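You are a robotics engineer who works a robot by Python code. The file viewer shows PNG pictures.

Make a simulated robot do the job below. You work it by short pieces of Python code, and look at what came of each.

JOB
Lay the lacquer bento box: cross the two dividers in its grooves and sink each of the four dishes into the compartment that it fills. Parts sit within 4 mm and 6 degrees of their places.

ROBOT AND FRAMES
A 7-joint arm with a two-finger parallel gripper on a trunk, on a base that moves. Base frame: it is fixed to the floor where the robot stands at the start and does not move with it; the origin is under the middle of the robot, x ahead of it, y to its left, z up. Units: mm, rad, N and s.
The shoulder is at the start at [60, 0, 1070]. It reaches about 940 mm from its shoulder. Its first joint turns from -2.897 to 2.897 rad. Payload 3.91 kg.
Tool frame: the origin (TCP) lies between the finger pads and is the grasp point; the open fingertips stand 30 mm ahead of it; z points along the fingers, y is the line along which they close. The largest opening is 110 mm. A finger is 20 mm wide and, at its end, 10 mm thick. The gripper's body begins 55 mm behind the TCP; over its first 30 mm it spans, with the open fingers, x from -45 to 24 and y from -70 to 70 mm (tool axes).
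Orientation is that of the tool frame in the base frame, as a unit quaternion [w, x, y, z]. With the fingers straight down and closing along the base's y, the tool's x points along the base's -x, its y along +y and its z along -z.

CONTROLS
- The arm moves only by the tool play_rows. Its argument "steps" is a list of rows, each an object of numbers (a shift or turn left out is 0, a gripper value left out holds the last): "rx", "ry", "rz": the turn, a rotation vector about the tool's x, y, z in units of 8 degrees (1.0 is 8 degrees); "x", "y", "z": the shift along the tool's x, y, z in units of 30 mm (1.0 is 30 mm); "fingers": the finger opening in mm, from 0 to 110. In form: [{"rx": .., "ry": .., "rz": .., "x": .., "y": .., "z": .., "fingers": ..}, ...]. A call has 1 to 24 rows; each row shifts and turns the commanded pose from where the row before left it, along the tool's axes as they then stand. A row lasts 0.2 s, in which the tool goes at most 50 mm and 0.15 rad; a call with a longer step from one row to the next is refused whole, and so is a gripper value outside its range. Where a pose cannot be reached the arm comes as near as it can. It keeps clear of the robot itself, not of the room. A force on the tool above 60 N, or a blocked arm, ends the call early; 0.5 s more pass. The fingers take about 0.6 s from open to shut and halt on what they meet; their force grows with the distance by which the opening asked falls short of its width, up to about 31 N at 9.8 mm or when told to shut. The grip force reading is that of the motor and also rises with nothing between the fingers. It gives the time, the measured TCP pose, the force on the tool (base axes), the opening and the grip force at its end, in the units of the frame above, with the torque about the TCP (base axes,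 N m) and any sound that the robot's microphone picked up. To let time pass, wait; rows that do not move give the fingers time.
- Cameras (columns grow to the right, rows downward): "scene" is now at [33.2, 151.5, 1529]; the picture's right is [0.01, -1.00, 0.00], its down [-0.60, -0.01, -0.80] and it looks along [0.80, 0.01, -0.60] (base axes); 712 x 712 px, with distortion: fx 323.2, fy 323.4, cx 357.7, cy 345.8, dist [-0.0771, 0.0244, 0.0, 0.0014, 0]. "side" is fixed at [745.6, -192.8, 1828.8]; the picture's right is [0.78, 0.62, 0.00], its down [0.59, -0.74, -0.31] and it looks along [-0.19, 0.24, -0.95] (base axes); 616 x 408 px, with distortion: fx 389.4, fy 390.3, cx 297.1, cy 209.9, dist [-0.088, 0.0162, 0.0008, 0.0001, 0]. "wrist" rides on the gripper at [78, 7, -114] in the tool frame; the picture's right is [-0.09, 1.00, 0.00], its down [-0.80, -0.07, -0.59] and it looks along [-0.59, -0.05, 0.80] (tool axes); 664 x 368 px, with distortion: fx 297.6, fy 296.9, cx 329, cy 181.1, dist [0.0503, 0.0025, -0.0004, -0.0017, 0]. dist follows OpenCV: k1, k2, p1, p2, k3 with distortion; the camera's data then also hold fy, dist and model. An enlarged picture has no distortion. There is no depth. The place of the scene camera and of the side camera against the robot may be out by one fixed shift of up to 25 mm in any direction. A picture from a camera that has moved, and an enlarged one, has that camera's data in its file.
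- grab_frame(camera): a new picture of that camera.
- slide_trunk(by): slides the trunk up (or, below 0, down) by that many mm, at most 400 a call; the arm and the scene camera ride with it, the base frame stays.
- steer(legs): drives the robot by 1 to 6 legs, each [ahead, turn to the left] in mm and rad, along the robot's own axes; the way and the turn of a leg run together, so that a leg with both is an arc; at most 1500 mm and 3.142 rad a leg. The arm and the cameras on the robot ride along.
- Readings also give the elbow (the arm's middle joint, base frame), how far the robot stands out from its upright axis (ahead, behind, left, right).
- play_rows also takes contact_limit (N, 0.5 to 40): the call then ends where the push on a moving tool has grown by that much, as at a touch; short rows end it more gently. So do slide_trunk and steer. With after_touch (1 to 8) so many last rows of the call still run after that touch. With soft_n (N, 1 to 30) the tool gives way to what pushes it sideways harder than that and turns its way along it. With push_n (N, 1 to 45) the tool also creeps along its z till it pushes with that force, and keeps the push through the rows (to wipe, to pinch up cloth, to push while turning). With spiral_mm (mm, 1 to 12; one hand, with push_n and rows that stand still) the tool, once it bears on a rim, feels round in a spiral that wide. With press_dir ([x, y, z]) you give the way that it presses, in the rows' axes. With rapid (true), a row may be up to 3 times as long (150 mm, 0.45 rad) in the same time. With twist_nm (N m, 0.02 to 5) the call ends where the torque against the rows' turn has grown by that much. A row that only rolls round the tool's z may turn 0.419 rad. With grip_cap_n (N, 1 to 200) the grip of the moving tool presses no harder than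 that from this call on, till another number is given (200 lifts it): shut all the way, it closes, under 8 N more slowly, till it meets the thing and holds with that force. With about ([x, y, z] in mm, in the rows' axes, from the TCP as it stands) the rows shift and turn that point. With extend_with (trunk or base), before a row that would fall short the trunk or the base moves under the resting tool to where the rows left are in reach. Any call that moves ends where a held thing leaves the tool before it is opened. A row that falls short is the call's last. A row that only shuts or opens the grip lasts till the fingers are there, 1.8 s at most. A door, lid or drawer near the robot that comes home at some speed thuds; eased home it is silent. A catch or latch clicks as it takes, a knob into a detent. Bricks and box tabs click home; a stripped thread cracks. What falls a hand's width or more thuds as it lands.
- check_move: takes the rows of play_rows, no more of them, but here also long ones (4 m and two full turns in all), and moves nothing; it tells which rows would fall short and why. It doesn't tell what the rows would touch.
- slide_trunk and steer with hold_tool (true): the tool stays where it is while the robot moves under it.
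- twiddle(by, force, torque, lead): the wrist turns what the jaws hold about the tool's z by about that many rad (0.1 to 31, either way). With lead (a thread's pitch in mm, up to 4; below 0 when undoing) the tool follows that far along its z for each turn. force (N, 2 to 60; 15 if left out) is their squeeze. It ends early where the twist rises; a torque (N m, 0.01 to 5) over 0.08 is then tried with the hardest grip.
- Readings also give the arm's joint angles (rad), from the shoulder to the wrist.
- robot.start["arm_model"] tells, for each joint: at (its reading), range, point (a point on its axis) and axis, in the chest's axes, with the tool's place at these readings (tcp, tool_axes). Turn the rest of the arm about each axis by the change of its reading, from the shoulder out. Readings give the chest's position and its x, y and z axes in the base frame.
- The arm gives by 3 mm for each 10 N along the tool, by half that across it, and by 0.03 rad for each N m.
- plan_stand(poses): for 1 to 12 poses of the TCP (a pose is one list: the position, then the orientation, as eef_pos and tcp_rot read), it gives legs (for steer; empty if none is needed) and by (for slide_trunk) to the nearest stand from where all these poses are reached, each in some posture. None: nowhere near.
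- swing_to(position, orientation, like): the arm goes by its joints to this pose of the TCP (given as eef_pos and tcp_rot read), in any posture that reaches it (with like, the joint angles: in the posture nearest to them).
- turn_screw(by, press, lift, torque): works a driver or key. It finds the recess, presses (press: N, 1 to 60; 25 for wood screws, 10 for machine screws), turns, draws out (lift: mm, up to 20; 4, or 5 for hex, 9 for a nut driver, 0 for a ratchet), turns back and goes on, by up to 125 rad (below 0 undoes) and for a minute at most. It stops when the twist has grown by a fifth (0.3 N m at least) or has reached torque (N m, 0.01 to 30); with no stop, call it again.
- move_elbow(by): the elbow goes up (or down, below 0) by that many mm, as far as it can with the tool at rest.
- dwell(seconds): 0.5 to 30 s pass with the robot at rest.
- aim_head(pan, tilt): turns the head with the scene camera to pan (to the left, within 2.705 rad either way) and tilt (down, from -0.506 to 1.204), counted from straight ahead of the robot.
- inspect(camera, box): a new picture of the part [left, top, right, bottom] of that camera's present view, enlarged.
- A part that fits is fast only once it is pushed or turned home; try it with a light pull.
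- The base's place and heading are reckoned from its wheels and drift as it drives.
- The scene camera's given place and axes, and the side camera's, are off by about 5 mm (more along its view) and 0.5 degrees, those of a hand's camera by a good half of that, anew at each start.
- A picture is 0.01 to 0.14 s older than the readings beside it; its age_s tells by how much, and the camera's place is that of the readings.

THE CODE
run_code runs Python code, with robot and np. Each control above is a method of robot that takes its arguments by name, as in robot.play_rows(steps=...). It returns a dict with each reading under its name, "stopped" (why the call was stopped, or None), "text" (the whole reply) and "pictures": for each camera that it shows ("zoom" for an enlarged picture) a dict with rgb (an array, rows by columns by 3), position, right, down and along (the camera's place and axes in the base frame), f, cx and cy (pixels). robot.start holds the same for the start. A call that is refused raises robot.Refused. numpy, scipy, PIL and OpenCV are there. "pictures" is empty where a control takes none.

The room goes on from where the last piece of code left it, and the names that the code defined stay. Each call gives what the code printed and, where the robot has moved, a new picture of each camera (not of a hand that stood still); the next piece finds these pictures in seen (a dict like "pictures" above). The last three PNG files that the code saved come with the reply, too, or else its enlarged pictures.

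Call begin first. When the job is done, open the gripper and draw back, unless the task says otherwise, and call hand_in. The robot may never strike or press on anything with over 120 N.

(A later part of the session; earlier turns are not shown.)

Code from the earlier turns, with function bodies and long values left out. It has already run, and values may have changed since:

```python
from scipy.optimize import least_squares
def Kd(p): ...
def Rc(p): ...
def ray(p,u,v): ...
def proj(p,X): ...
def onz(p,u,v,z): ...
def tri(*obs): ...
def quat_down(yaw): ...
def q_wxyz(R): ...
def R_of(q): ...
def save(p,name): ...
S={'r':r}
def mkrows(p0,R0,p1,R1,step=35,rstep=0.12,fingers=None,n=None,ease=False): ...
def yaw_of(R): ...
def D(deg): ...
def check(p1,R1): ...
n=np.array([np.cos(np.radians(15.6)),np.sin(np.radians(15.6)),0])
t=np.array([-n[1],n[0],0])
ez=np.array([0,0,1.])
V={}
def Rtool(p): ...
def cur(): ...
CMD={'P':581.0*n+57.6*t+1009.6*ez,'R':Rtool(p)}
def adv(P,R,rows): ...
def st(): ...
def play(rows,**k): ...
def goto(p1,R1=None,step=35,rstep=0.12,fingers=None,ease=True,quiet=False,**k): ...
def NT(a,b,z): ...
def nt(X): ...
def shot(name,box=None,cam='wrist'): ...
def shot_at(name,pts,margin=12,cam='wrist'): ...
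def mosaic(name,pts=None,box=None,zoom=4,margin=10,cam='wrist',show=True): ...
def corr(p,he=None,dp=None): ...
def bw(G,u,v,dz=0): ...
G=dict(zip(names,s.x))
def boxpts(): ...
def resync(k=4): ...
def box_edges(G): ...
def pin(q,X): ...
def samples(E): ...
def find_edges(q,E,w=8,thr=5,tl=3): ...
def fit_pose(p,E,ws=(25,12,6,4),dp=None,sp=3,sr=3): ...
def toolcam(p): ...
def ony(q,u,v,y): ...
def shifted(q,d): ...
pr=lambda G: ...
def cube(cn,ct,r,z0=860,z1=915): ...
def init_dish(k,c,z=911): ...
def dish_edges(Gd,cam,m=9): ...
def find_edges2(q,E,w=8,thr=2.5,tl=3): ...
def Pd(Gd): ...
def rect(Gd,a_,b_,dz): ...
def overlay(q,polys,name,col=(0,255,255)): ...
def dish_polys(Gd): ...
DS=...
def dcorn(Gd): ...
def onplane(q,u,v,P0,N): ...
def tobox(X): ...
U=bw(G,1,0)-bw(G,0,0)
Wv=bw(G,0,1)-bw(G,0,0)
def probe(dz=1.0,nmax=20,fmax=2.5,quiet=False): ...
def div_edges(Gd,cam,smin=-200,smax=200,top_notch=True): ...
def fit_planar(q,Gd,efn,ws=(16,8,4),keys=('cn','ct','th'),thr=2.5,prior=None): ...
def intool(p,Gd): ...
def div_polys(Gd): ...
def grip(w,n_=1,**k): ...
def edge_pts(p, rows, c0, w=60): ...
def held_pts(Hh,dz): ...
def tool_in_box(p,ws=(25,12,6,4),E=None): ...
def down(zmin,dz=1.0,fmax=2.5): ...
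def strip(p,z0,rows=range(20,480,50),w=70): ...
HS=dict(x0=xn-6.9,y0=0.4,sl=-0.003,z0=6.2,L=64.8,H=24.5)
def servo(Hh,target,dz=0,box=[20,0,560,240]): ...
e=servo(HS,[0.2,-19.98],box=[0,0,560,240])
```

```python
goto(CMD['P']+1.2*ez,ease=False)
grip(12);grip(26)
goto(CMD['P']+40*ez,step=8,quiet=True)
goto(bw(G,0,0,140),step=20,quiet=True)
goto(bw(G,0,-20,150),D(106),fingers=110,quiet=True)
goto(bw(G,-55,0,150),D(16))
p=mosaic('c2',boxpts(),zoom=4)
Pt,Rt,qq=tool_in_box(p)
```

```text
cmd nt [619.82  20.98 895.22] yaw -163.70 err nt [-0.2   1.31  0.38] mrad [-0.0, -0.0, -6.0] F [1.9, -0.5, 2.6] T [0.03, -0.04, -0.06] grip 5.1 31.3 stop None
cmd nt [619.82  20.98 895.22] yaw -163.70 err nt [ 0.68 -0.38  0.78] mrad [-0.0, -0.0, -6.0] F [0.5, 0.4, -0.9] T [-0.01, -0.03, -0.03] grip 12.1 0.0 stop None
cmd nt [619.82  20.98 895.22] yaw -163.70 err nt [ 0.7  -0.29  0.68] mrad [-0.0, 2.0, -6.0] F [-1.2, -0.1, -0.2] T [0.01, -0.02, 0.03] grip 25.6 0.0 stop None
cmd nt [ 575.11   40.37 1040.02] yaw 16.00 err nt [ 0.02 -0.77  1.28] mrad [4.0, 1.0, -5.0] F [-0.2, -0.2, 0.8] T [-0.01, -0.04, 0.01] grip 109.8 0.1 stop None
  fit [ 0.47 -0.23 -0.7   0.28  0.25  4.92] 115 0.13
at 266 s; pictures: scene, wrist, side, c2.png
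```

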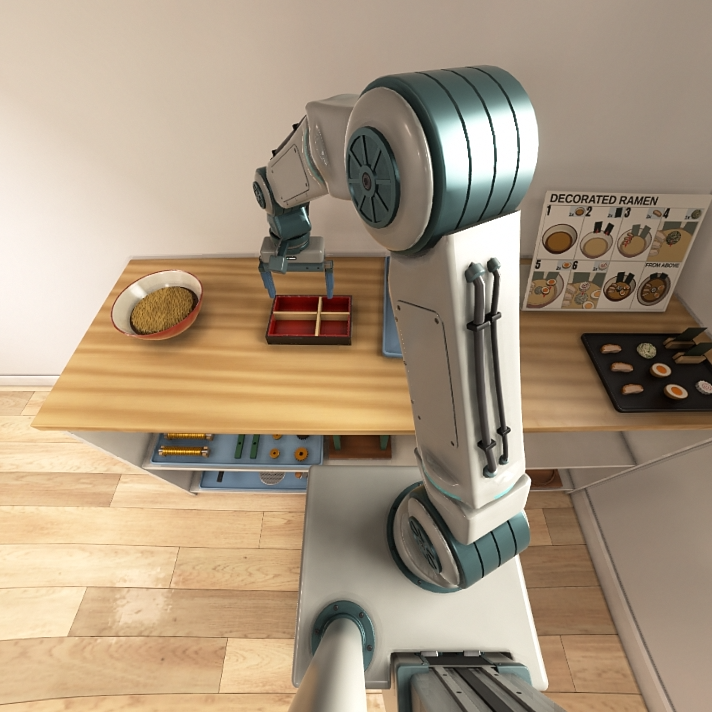

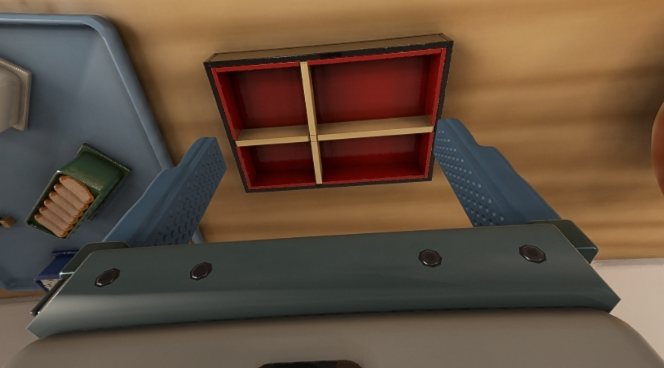

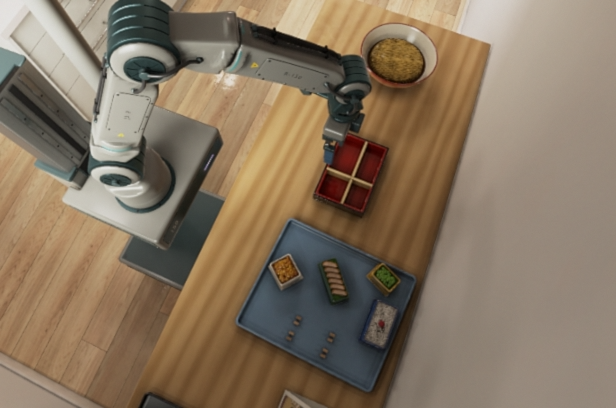

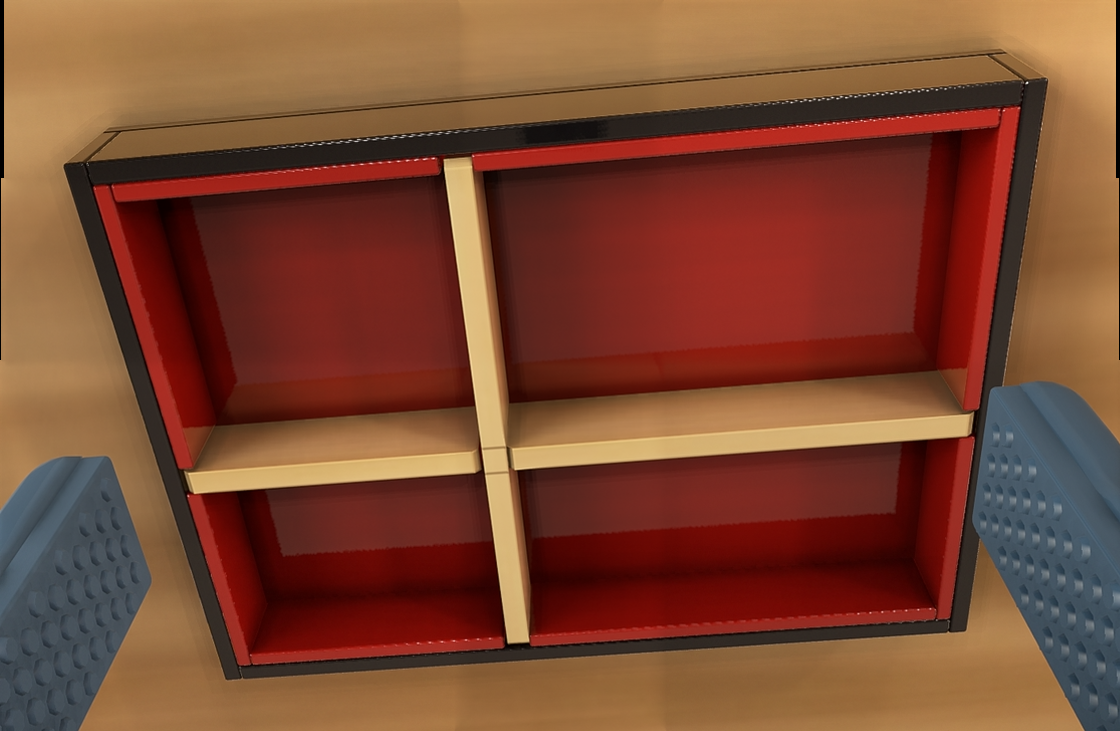

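```python
for uv in [(444,158),(470,156),(508,643),(530,642),(187,473),(192,493),(973,413),(972,435)]: print(uv,tobox(onz(qq,*uv,G['zt']-1)))
Dd=DS['rice']
goto(NT(700,-200,1030),D(15.4),quiet=True)
goto(NT(798,Dd['ct'],975),D(15.4),step=20)
p=mosaic('s3',box=[290,250,470,400],cam='side',zoom=4)
p=mosaic('k1',cube(Dd['cn'],Dd['ct'],60),zoom=3,show=False)
def fit_dish(p,Dd,ws=(16,8,4),keys=('cn','ct','th'),name='o.png'):
    q=corr(p);D2,c,m=fit_planar(q,Dd,dish_edges,ws=ws,keys=keys);pr(D2);print(c,round(m,2),'in tool',intool(p,D2))
    if name: overlay(q,dish_polys(D2),name)
    return D2
D2=fit_dish(p,Dd)
```

```text
(444, 158) [-64.85 -22.26  -1.  ]
(470, 156) [-64.8  -16.67  -1.  ]
(508, 643) [ 65.09 -22.42  -1.  ]
(530, 642) [ 65.25 -16.28  -1.  ]
(187, 473) [  5.29 -97.2   -1.  ]
(192, 493) [ 11.04 -97.46  -1.  ]
(973, 413) [ 4.87 97.89 -1.  ]
(972, 435) [10.86 98.38 -1.  ]
cmd nt [ 798.   -302.48  975.  ] yaw 15.40 err nt [-2.29 -0.98  0.6 ] mrad [2.0, 0.0, 0.0] F [-0.3, 0.2, 0.1] T [0.0, -0.02, 0.01] grip 109.8 0.0 stop None
{'cn': 836.18, 'ct': -303.42, 'zt': 907.46, 'th': -90.38, 'BL': 50.49, 'BW': 27.37, 'FL': 54.64, 'FW': 32.01, 'H': 41.53}
27 0.81 in tool (array([-40.56,  -0.08,  68.09]), np.float64(-90.3457457115827))
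at 271 s; pictures: scene, wrist, side, s3.png, o.png
```

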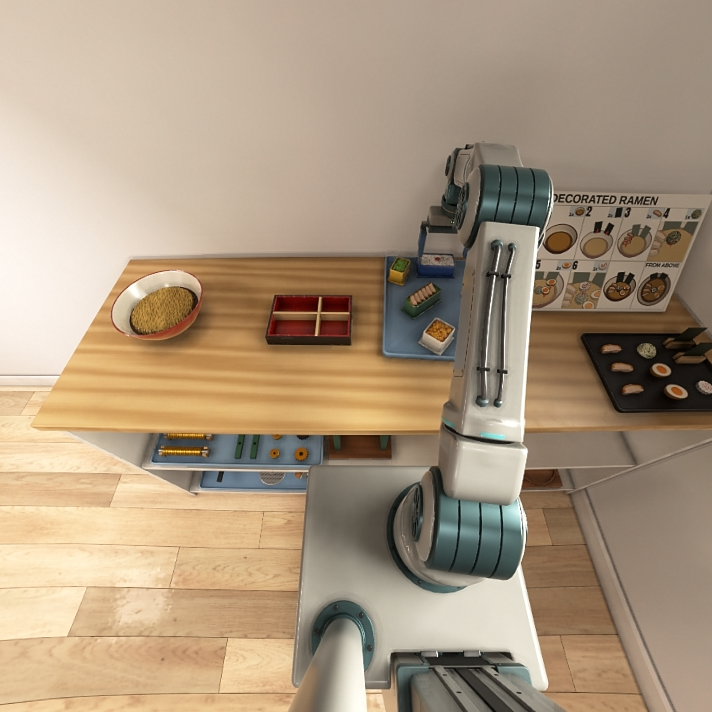

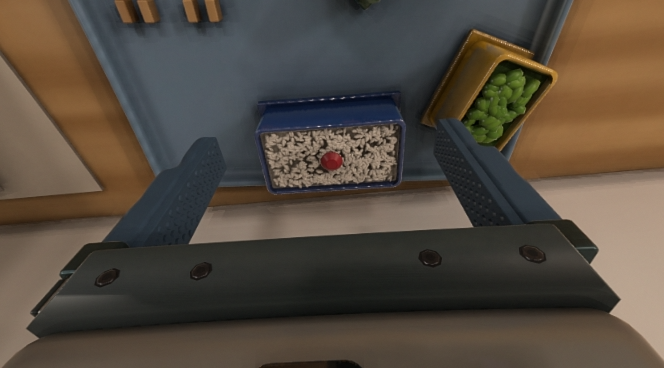

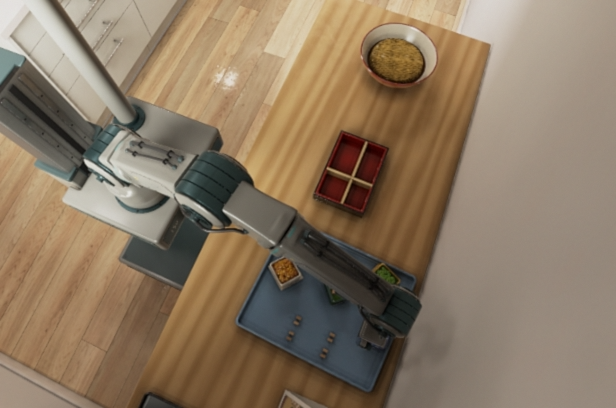

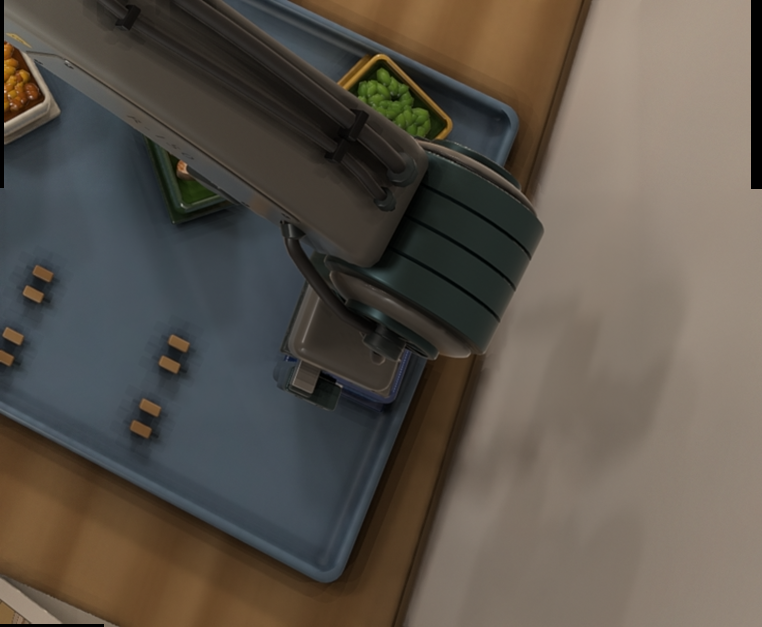

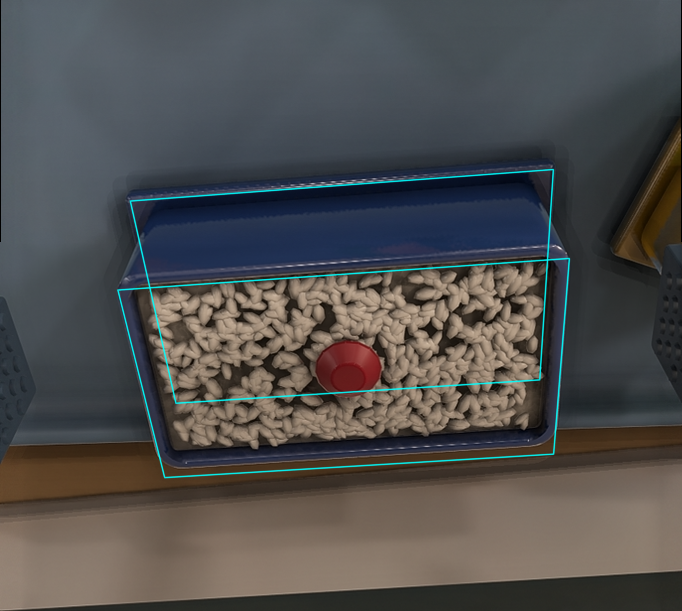

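```python
q=V['s3'];print('wrist far side',nt(onz(q,543,232,1172)),nt(onz(q,485,350,1172)),'wall',nt(onz(q,468,385,843)),nt(onz(q,550,160,843)))
def fit_lines(q,Dd,obs,keys=('cn','ct','th')):
    # obs: (level 't' or 'f', side '+L','-L','+W','-W', u, v)
    def f(x):
        Gd=dict(Dd);Gd.update(zip(keys,x));out=[]
        for lv,sd_,u,v in obs:
            a_,b_,dz=(Gd['BL'],Gd['BW'],0) if lv=='t' else (Gd['FL'],Gd['FW'],-Gd['H']+(3 if lv=='F' else 0))
            s_=1 if sd_[0]=='+' else -1
            P=[bw(Gd,s_*a_,-b_,dz),bw(Gd,s_*a_,b_,dz)] if sd_[1]=='L' else [bw(Gd,-a_,s_*b_,dz),bw(Gd,a_,s_*b_,dz)]
            uv=pin(q,np.array(P));d=uv[1]-uv[0];d/=np.linalg.norm(d);e=np.array([u,v])-uv[0];out.append(d[0]*e[1]-d[1]*e[0])
        return np.array(out)
    s=least_squares(f,[Dd[k] for k in keys]);Gd=dict(Dd);Gd.update(zip(keys,map(float,s.x)));pr(Gd);print(np.round(s.fun,1));return Gd
p=V['k1']
D2=fit_lines(corr(p),Dd,[('f','-W',150,189),('f','-W',530,161),('t','+W',190,467),('t','+W',520,446),('t','+L',124,310),('t','+L',158,445),('t','-L',568,275),('t','-L',556,425)],keys=('cn','ct','th','zt'))
print(intool(p,D2));overlay(corr(p),dish_polys(D2),'o.png')
```

```text
wrist far side [ 840.29 -264.85 1172.  ] [ 832.65 -318.04 1172.  ] wall [ 912.79 -306.84  843.  ] [ 918.41 -160.48  843.  ]
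{'cn': 833.76, 'ct': -303.16, 'zt': 906.86, 'th': -90.35, 'BL': 50.49, 'BW': 27.37, 'FL': 54.64, 'FW': 32.01, 'H': 41.53}
[ 0.2 -0.6 -0.2  0.6  0.3 -0.1 -0.1 -0.2]
(array([-38.13,   0.18,  68.7 ]), np.float64(-90.31620074306304))
at 271 s; pictures: o.png
```

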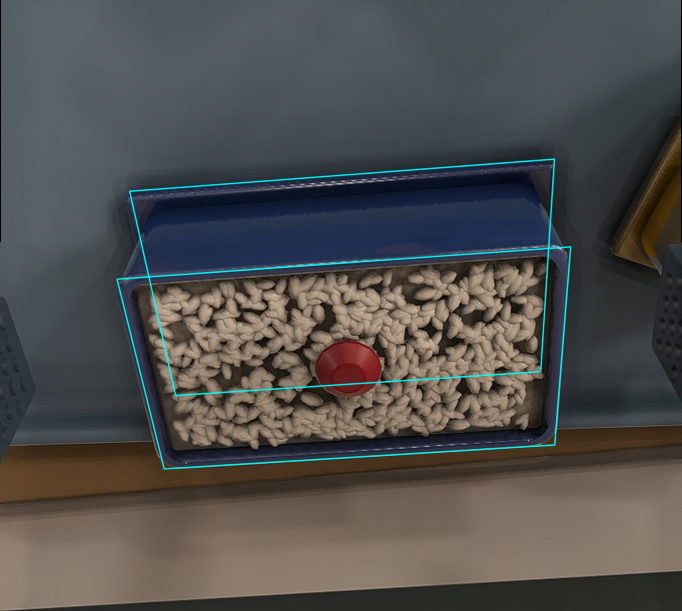

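```python
goto(CMD['P']+38.1*n-0.3*t-35*ez,D(15.15),step=8)
p=mosaic('k2',box=[170,30,490,240],zoom=3,show=False)
D3,c,m=fit_planar(corr(p),D2,dish_edges,ws=(5,3));print(c,m,intool(p,D3));overlay(corr(p),dish_polys(D3),'o.png')
print(S['r']['joint angles'])
```

```text
cmd nt [ 836.1  -302.78  940.  ] yaw 15.15 err nt [-1.93  1.36 -0.3 ] mrad [3.0, 4.0, -4.0] F [0.7, -0.2, -0.5] T [-0.01, 0.02, 0.0] grip 109.8 0.1 stop None
30 0.3568406448100922 (array([ 0.15, -1.54, 32.84]), np.float64(-89.6839505621628))
[0.131, 1.049, -0.01, 0.866, 0.012, 1.229, -0.119]
at 273 s; pictures: scene, wrist, side, o.png
```

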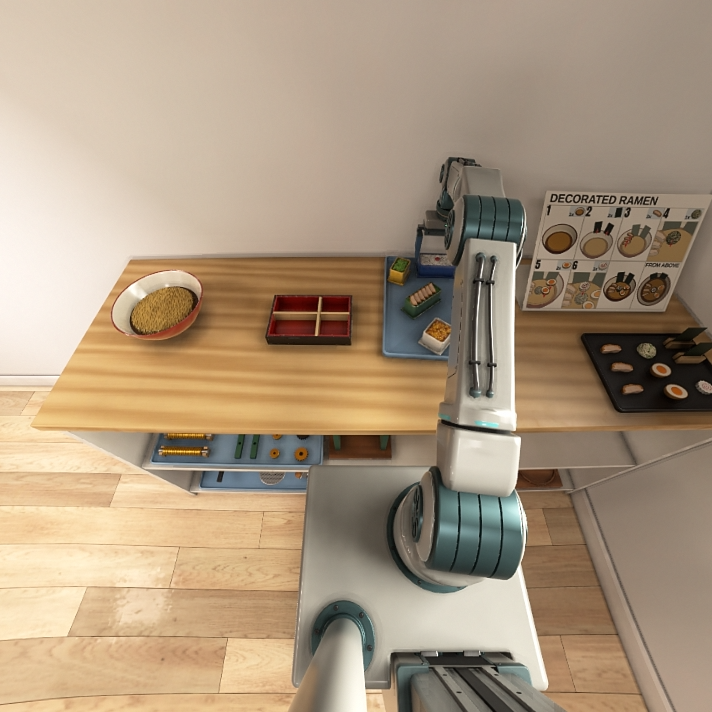

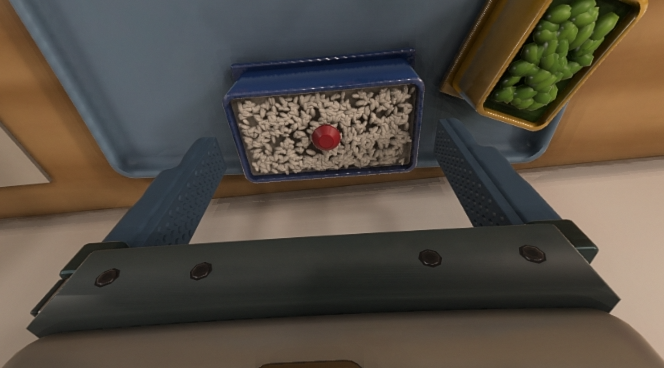

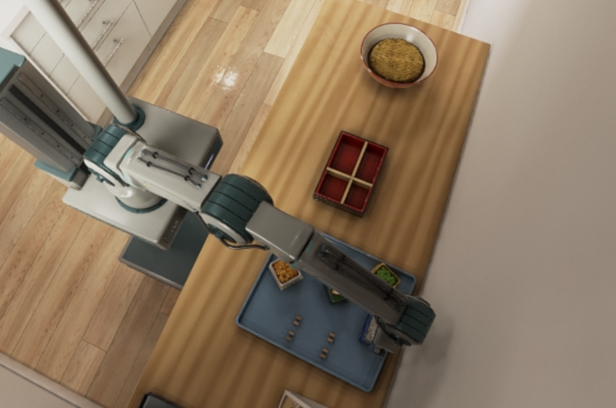

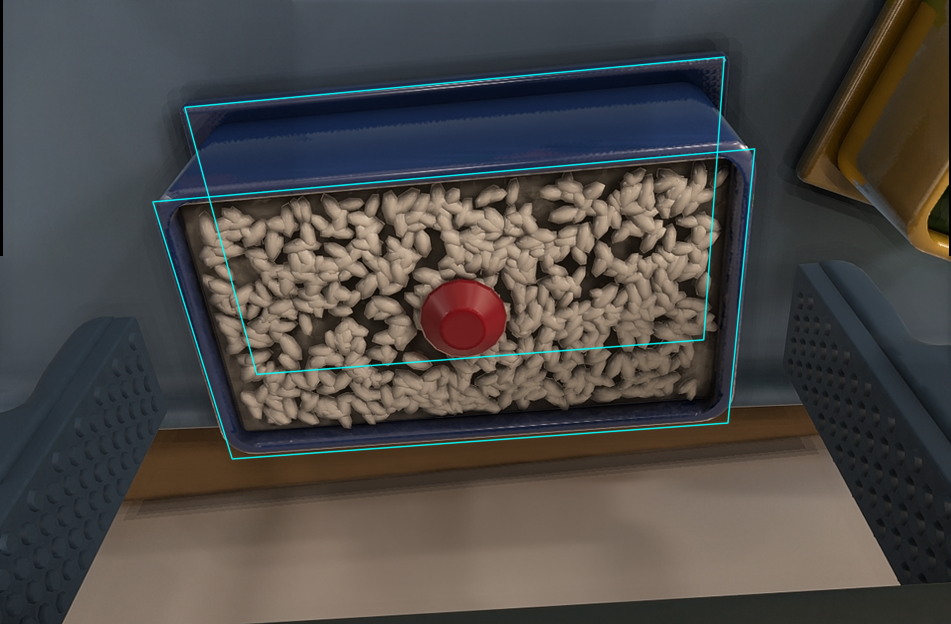

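```python
goto(CMD['P']+CMD['R'].apply([0.8,-1.9,0])-5*ez,D(15.3),step=4)
P=CMD['P'].copy();P[2]=919.5
goto(P,step=4)
p=mosaic('k3',box=[170,30,490,240],zoom=3)
```

```text
cmd nt [ 835.29 -304.68  935.  ] yaw 15.30 err nt [-3.56 -1.78  0.2 ] mrad [4.0, 3.0, -6.0] F [0.1, -0.3, 0.7] T [0.02, -0.02, 0.0] grip 109.8 0.0 stop None
cmd nt [ 835.29 -304.68  919.5 ] yaw 15.30 err nt [-1.07 -2.16  0.7 ] mrad [3.0, 4.0, -6.0] F [-0.2, -0.5, 0.1] T [-0.04, -0.02, -0.01] grip 109.8 0.1 stop None
at 276 s; pictures: scene, wrist, side, k3.png
```

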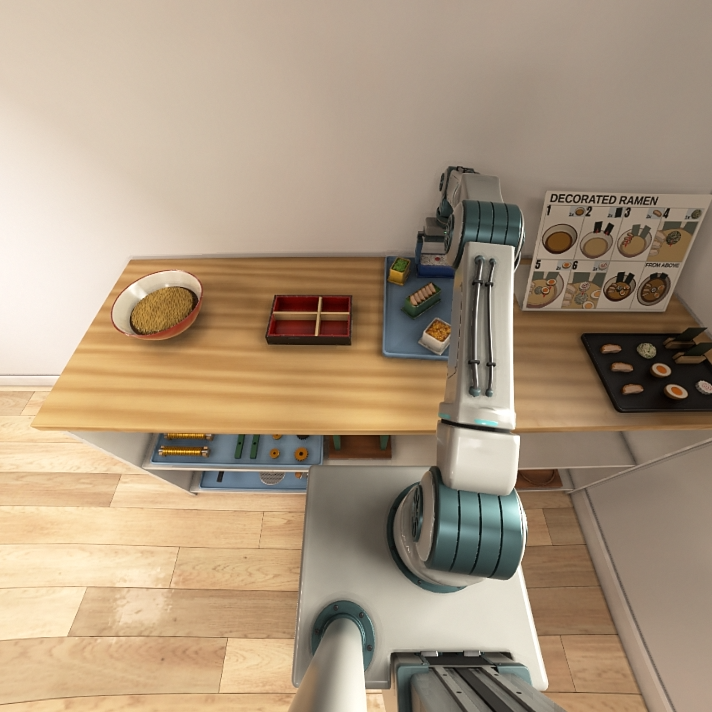

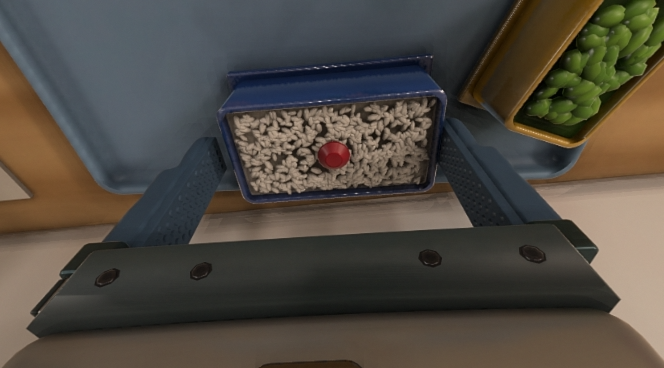

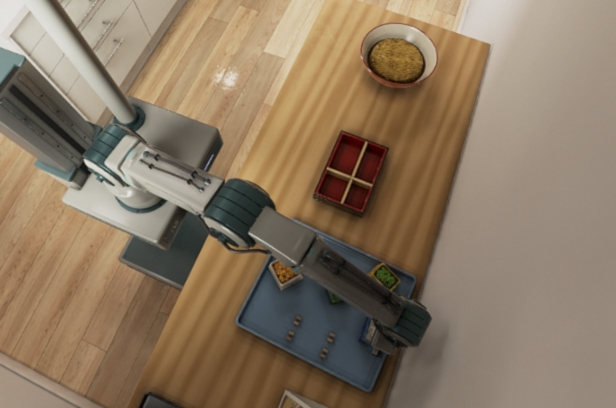

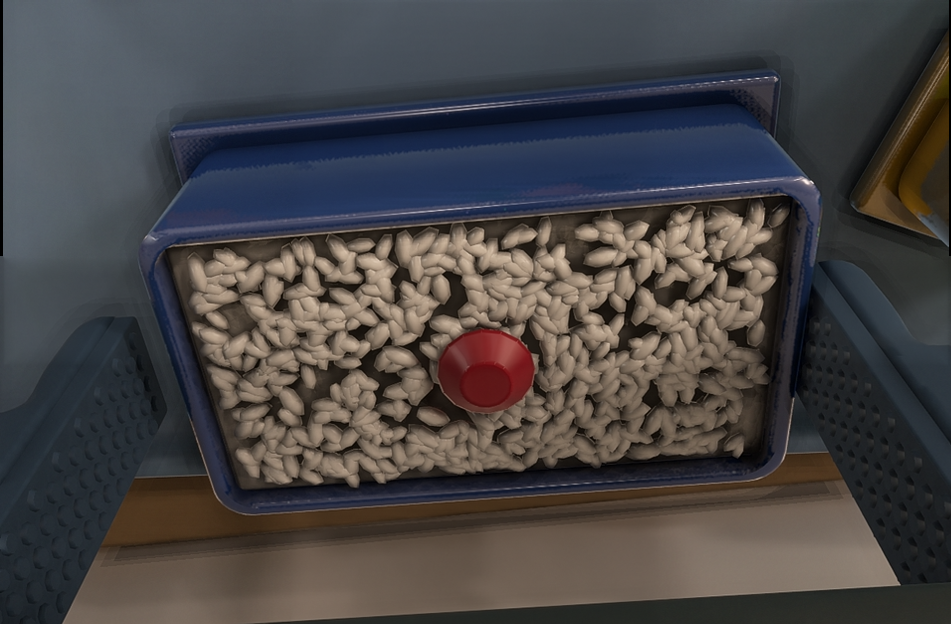

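```python
R0=D(15.6)
def handcam(p):
    q=toolcam(p)
    for k in('position','right','down','along'): q[k]=R0.apply(q[k])
    return q
Hd=dict(Dd,cn=0,ct=0,zt=-12,th=-90)
Hd=fit_lines(handcam(p),Hd,[('f','-W',190,124),('f','-W',755,70),('t','+W',270,515),('t','+W',745,483),('t','+L',146,285),('t','+L',210,485),('t','-L',820,235),('t','-L',789,440)],keys=('cn','ct','th','zt'))
goto(CMD['P']+CMD['R'].apply([-Hd['cn']*.7,(Hd['ct']-0.4)*.7,0]),ease=False)
grip(104);grip(90,grip_cap_n=20)
```

```text
{'cn': -1.2, 'ct': 4.17, 'zt': -9.92, 'th': -89.61, 'BL': 50.49, 'BW': 27.37, 'FL': 54.64, 'FW': 32.01, 'H': 41.53}
[-1.5 -0.   1.2  0.8 -0.7  2.  -0.8 -0.1]
cmd nt [ 834.46 -302.03  919.5 ] yaw 15.30 err nt [-0.73 -2.08  0.9 ] mrad [4.0, 3.0, -6.0] F [0.1, 0.6, 0.6] T [0.02, -0.02, 0.02] grip 109.8 0.0 stop None
cmd nt [ 834.46 -302.03  919.5 ] yaw 15.30 err nt [-0.56 -1.09 -0.  ] mrad [4.0, 3.0, -6.0] F [-0.6, 0.3, -0.5] T [0.01, 0.03, -0.01] grip 103.8 0.0 stop None
cmd nt [ 834.46 -302.03  919.5 ] yaw 15.30 err nt [-0.46 -1.11 -0.  ] mrad [2.0, 2.0, -6.0] F [-0.3, -1.0, 0.1] T [0.03, 0.01, 0.01] grip 101.4 20.1 stop None
at 279 s; pictures: scene, wrist, side
```

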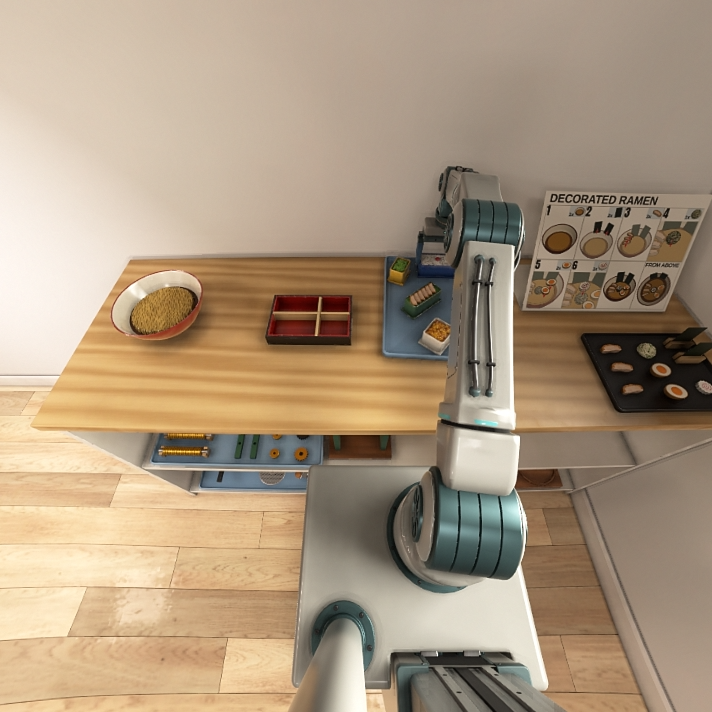

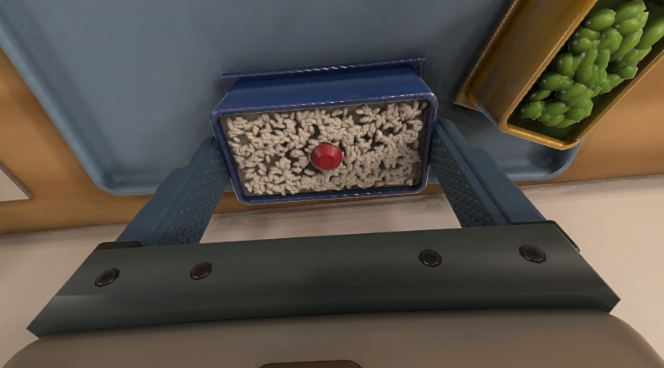

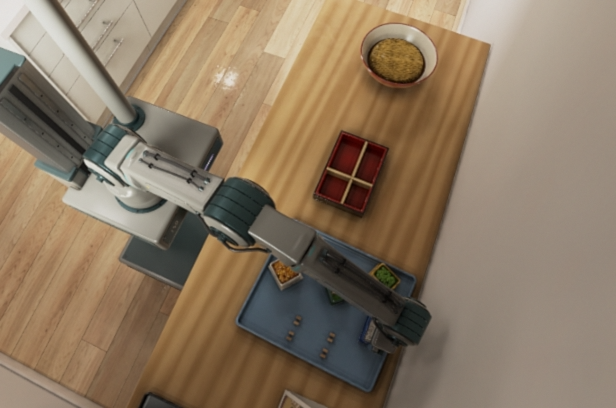

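```python
goto(CMD['P']+12*ez,step=3)
print(robot.dwell(seconds=1)['force'])
goto(CMD['P']+60*ez-15*n,step=10)
p=mosaic('h3',box=[190,40,460,220],zoom=4)
```

```text
cmd nt [ 834.46 -302.03  931.5 ] yaw 15.30 err nt [-2.16 -1.99 -0.  ] mrad [4.0, 3.0, -6.0] F [0.3, 0.9, -3.0] T [-0.01, -0.01, -0.02] grip 101.4 19.9 stop None
[0.8, 0.7, -2.7]
cmd nt [ 819.46 -302.03  991.5 ] yaw 15.30 err nt [-0.77 -0.16  1.5 ] mrad [3.0, 4.0, -6.0] F [0.4, 0.1, -3.7] T [0.01, 0.02, -0.02] grip 101.4 20.2 stop None
at 284 s; pictures: scene, wrist, side, h3.png
```

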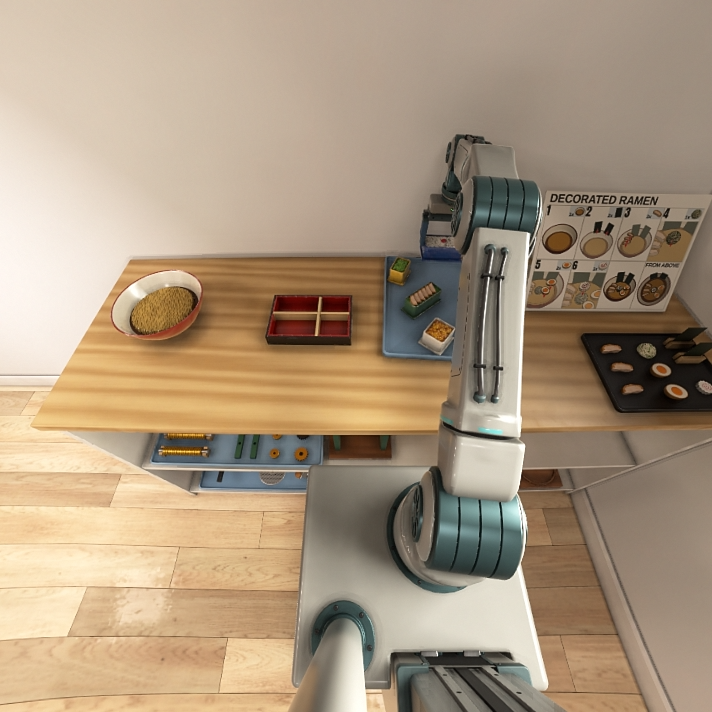

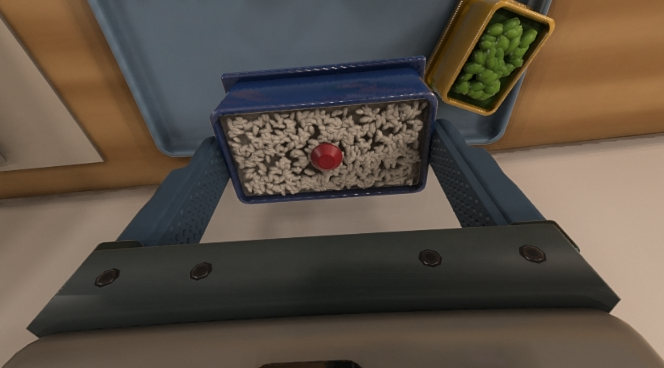

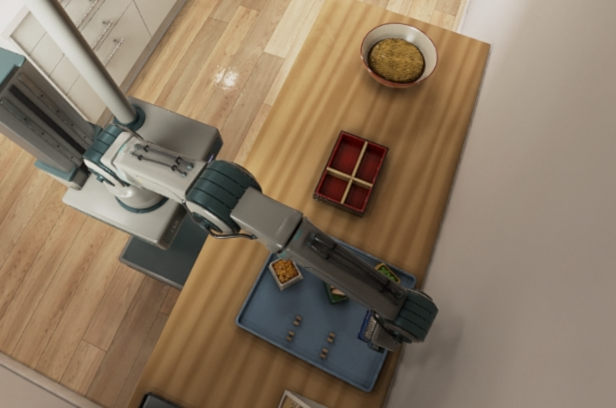

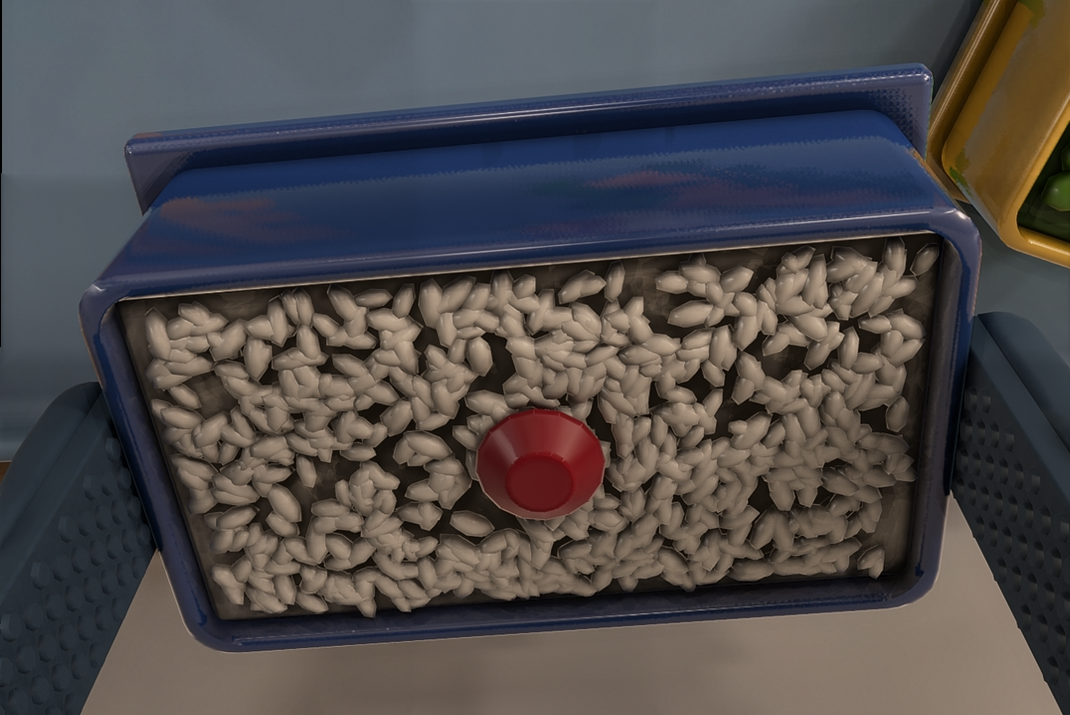

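```python
Hd=dict(Dd,cn=0,ct=0,zt=-11,th=-90,BL=50.8,BW=27.7,FL=54.8,FW=31.9,H=42)
Hd=fit_lines(handcam(p),Hd,[('f','-W',160,132),('f','-W',900,64),('t','+W',260,651),('t','+W',880,609),('t','+L',85,335),('t','+L',180,605),('t','-L',978,280),('t','-L',938,570),('F','+L',129,175),('F','-L',931,100)],keys=('cn','ct','th','zt','FL','BW'))
def foot_in_box(Pt,Rt,Hd):
    P=np.array(rect(Hd,Hd['FL'],Hd['FW'],-Hd['H']));return tobox(Pt+Rt.apply(R0.inv().apply(P)))
COMP={'rice':(-61.75,4.85,-16.5,94.65),'green':(10.9,61.75,-16.4,94.65),'white':(-61.75,5.15,-94.65,-22.4),'yellow':(11.1,61.75,-94.65,-22.4)}
def cc(name): a_=COMP[name];return np.array([(a_[0]+a_[1])/2,(a_[2]+a_[3])/2])
def report(p,Hd,name,ws=(20,10,5,4)):
    Pt,Rt,qq=tool_in_box(p,ws=ws);X=foot_in_box(Pt,Rt,Hd);c=X.mean(0);d=X[0]-X[1]+X[3]-X[2]
    ang=(np.degrees(np.arctan2(d[1],d[0]))+45)%90-45
    a_=COMP[name];print('foot centre',c,'turn %.2f'%ang,'gaps near,far,right,left',np.array([X[:,0].min()-a_[0],a_[1]-X[:,0].max(),X[:,1].min()-a_[2],a_[3]-X[:,1].max()]),'z',X[:,2])
    e=cc(name)-c[:2];print('to go',e);return e,ang,c[2],qq
c=cc('rice')
goto(NT(760,-250,1000),step=15,quiet=True)
goto(bw(G,*c,110),D(16.2),step=20,quiet=True)
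goto(bw(G,*c,68),step=8)
p=mosaic('p6',box=[20,0,540,240],zoom=3)
e,ang,zz,qq=report(p,Hd,'rice')
```

```text
{'cn': 0.04, 'ct': 0.45, 'zt': -11.76, 'th': -89.63, 'BL': 50.8, 'BW': 27.53, 'FL': 55.0, 'FW': 31.9, 'H': 42.0}
[ 0.2 -0.2  0.1 -0.1 -0.3 -0.9 -1.8  0.8  1.4  1.3]
cmd nt [601.34  79.66 958.02] yaw 16.20 err nt [0.92 0.22 0.78] mrad [-0.0, 2.0, -8.0] F [0.5, -0.5, -3.8] T [0.01, -0.02, 0.01] grip 101.4 20.4 stop None
  fit [ 0.03  1.14  0.28  0.04  1.3  -1.96] 81 0.16
foot centre [-28.04  39.58  13.91] turn 0.02 gaps near,far,right,left [1.79 0.96 1.07 0.06] z [13.85 14.   13.97 13.82]
to go [-0.41 -0.51]
at 293 s; pictures: scene, wrist, side, p6.png
```

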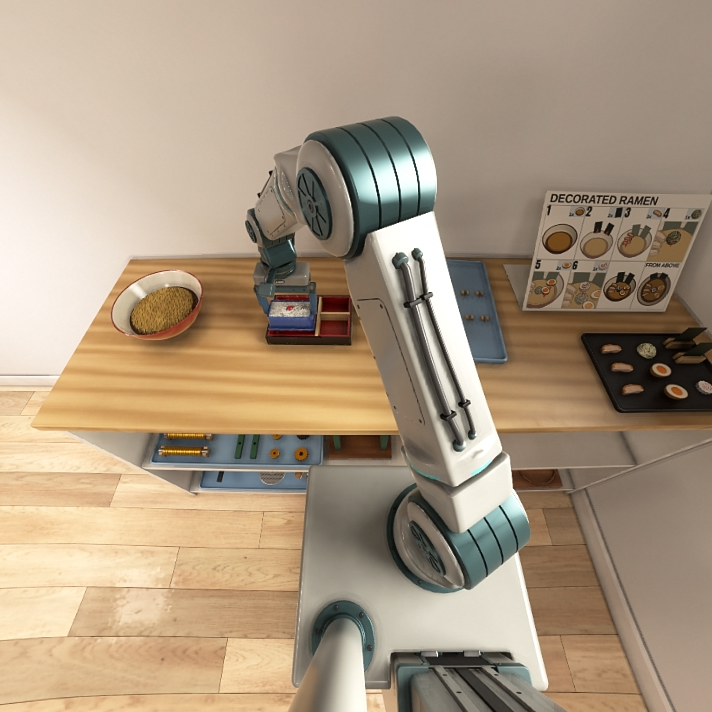

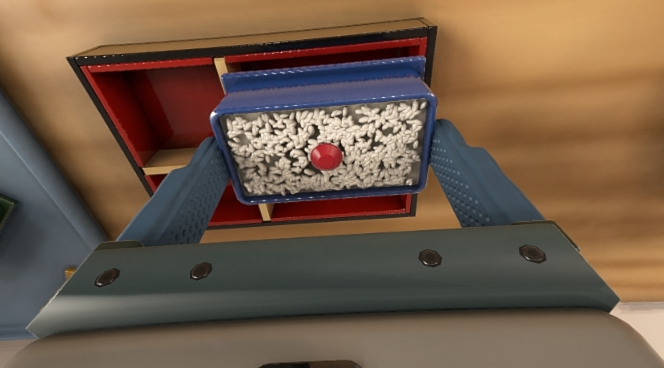

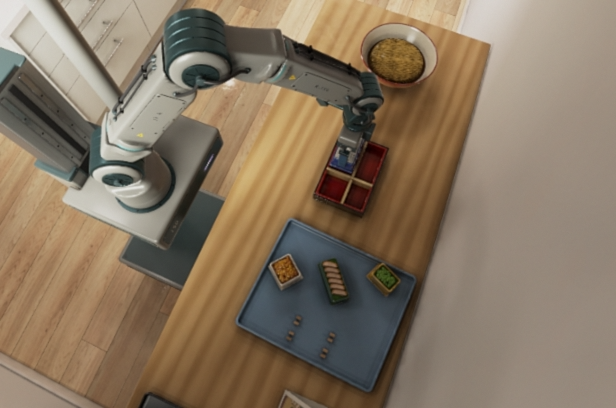

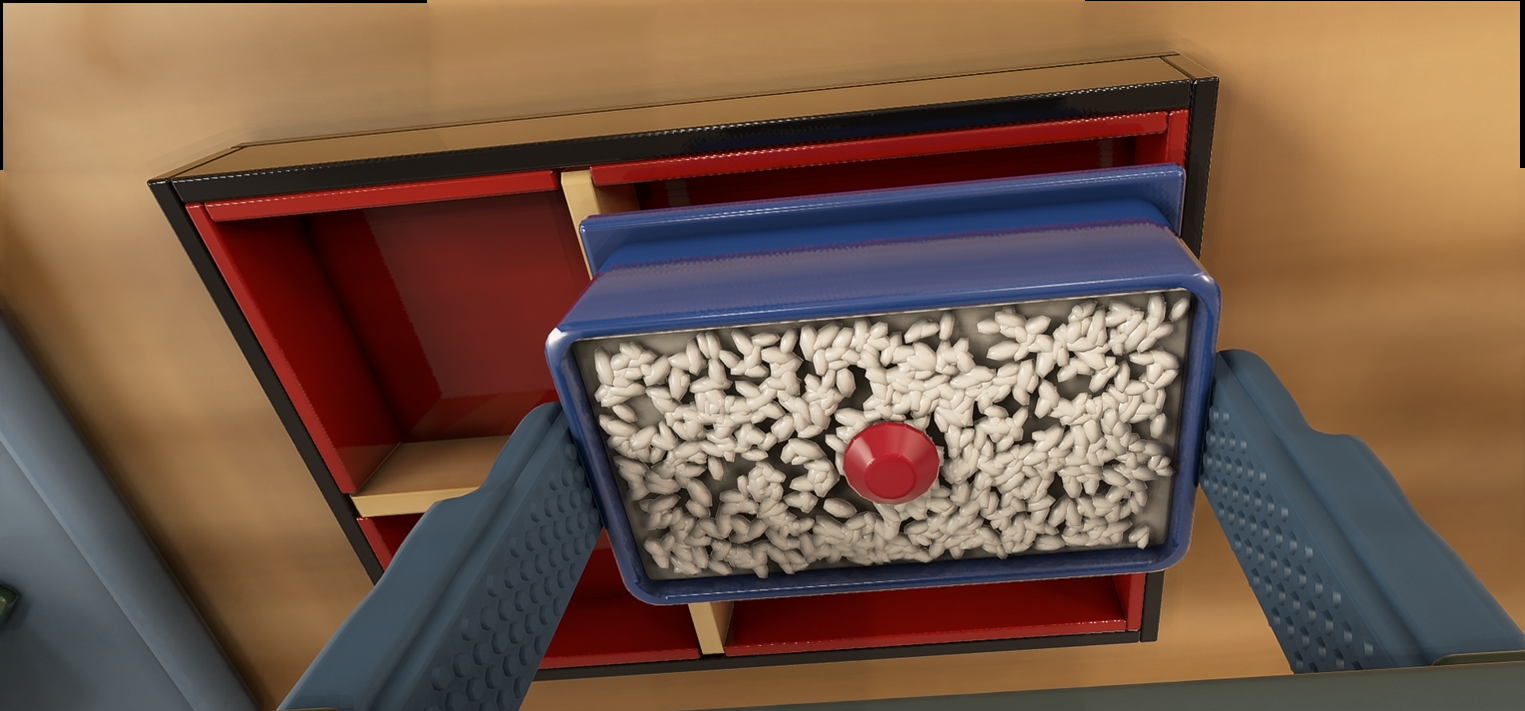

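```python
goto(CMD['P']+e[0]*U+e[1]*Wv-11.5*ez,step=3)
p=mosaic('p7',box=[20,0,540,240],zoom=3)
e,ang,zz,qq=report(p,Hd,'rice')
```

```text
cmd nt [600.93  79.14 946.52] yaw 16.20 err nt [-1.39  2.12  1.68] mrad [-0.0, 2.0, -8.0] F [-0.2, -0.4, -2.6] T [-0.04, -0.01, 0.02] grip 101.4 20.4 stop None
  fit [-0.59 -0.55 -0.69 -0.28  0.53 -2.31] 78 0.16
foot centre [-29.31  39.38   2.79] turn 0.04 gaps near,far,right,left [0.5  2.21 0.85 0.25] z [2.66 2.91 2.92 2.67]
to go [ 0.86 -0.3 ]
at 295 s; pictures: scene, wrist, side, p7.png
```

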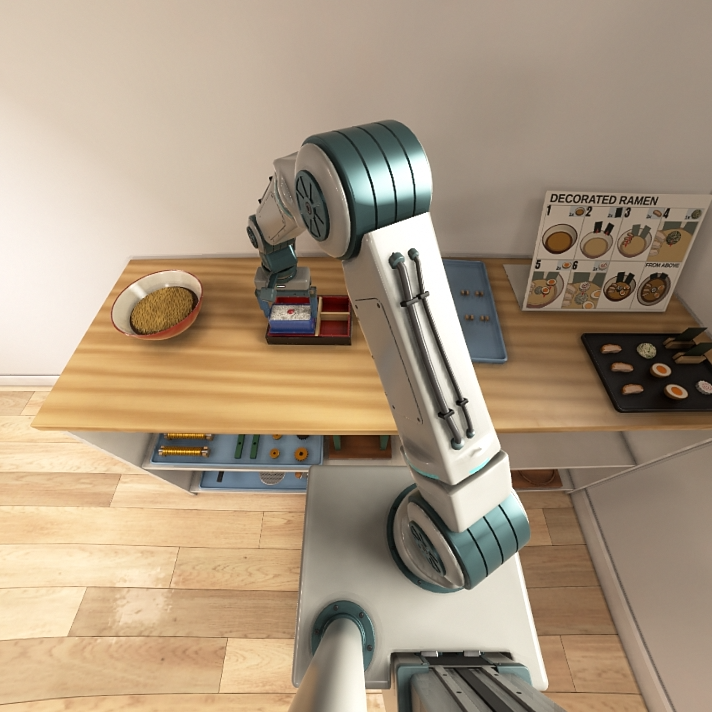

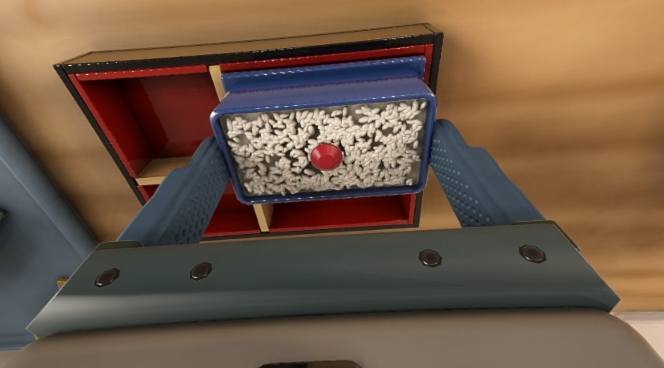

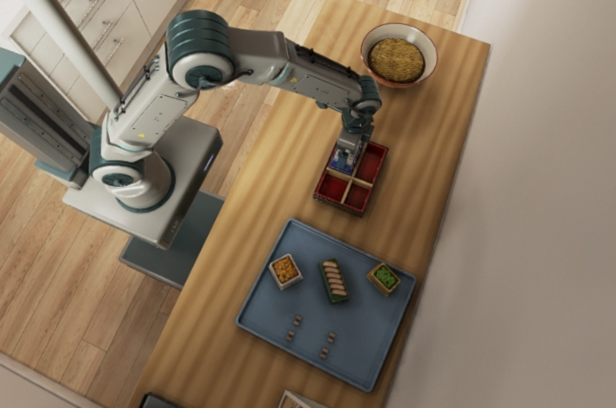

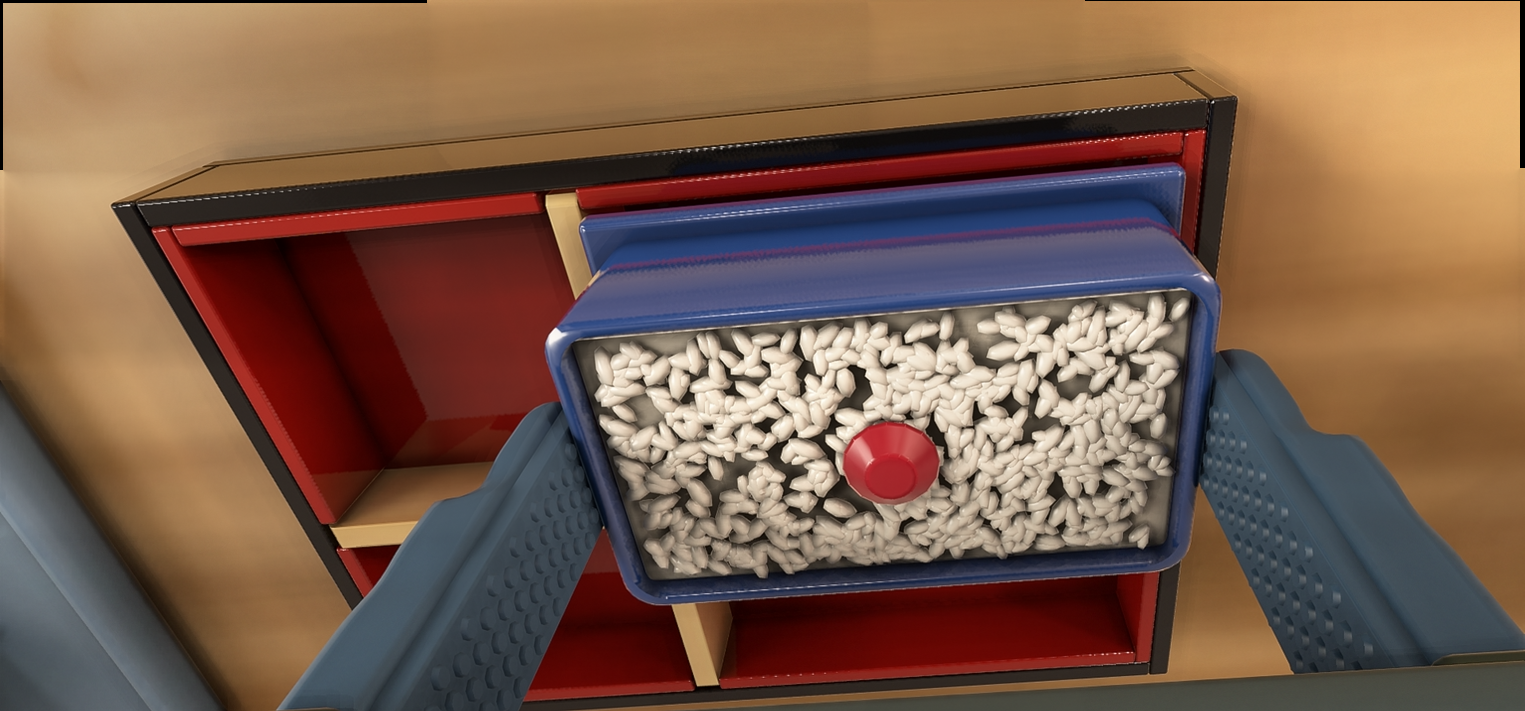

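```python
def down(zmin,dz=1.0,fmax=2.5,w=0):
    while CMD['P'][2]-dz>=zmin-1e-6:
        s_=CMD['R'].inv().apply([0,0,-dz])/30
        r=play([dict(x=float(s_[0]),y=float(s_[1]),z=float(s_[2])),dict(z=0),dict(z=0),dict(z=0),dict(z=0)])
        F=np.array(r['force'])+w*ez;print(round(CMD['P'][2],1),r['eef_pos'][2],np.round(nt(F),1).tolist(),r['torque'],r['grip_width'],[l for l in r['text'].split('\n') if 'sound' in l or 'heard' in l])
        if np.linalg.norm(F)>fmax or r['stopped']: return True
    return False
goto(CMD['P']+0.55*U-0.3*Wv-1*ez,ease=False)
print(down(937,fmax=3,w=2.9))
p=mosaic('p8',box=[20,0,540,240],zoom=3)
e,ang,zz,qq=report(p,Hd,'rice')
```

```text
cmd nt [601.49  78.85 945.52] yaw 16.20 err nt [-1.02  0.91  0.68] mrad [-0.0, 2.0, -8.0] F [0.0, 0.5, -2.4] T [0.03, -0.02, 0.05] grip 101.4 20.2 stop None
944.5 946.5 [0.4, 0.3, 0.7] [-0.01, 0.0, 0.01] 101.4 []
943.5 943.0 [-0.3, -0.2, 0.0] [0.0, -0.01, -0.02] 101.4 []
942.5 943.7 [0.1, -0.7, 0.2] [0.0, 0.01, 0.01] 101.4 []
941.5 942.9 [0.0, -0.6, 0.1] [0.0, 0.02, 0.0] 101.4 []
940.5 941.6 [0.2, 0.2, -0.6] [0.01, 0.01, -0.02] 101.4 []
939.5 940.4 [-0.0, -0.9, -0.4] [-0.01, 0.04, 0.02] 101.4 []
938.5 939.5 [-0.3, -0.1, 0.0] [0.03, -0.02, 0.01] 101.4 []
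937.5 939.2 [-0.6, 0.1, -0.6] [0.02, 0.0, -0.01] 101.4 []
False
  fit [-0.77 -0.39  0.72  2.26 -0.17 -3.26] 71 0.19
foot centre [-28.03  38.44  -6.15] turn 0.04 gaps near,far,right,left [ 1.77  0.94 -0.08  1.19] z [-6.32 -5.96 -5.99 -6.35]
to go [-0.42  0.64]
at 304 s; pictures: scene, wrist, side, p8.png
```

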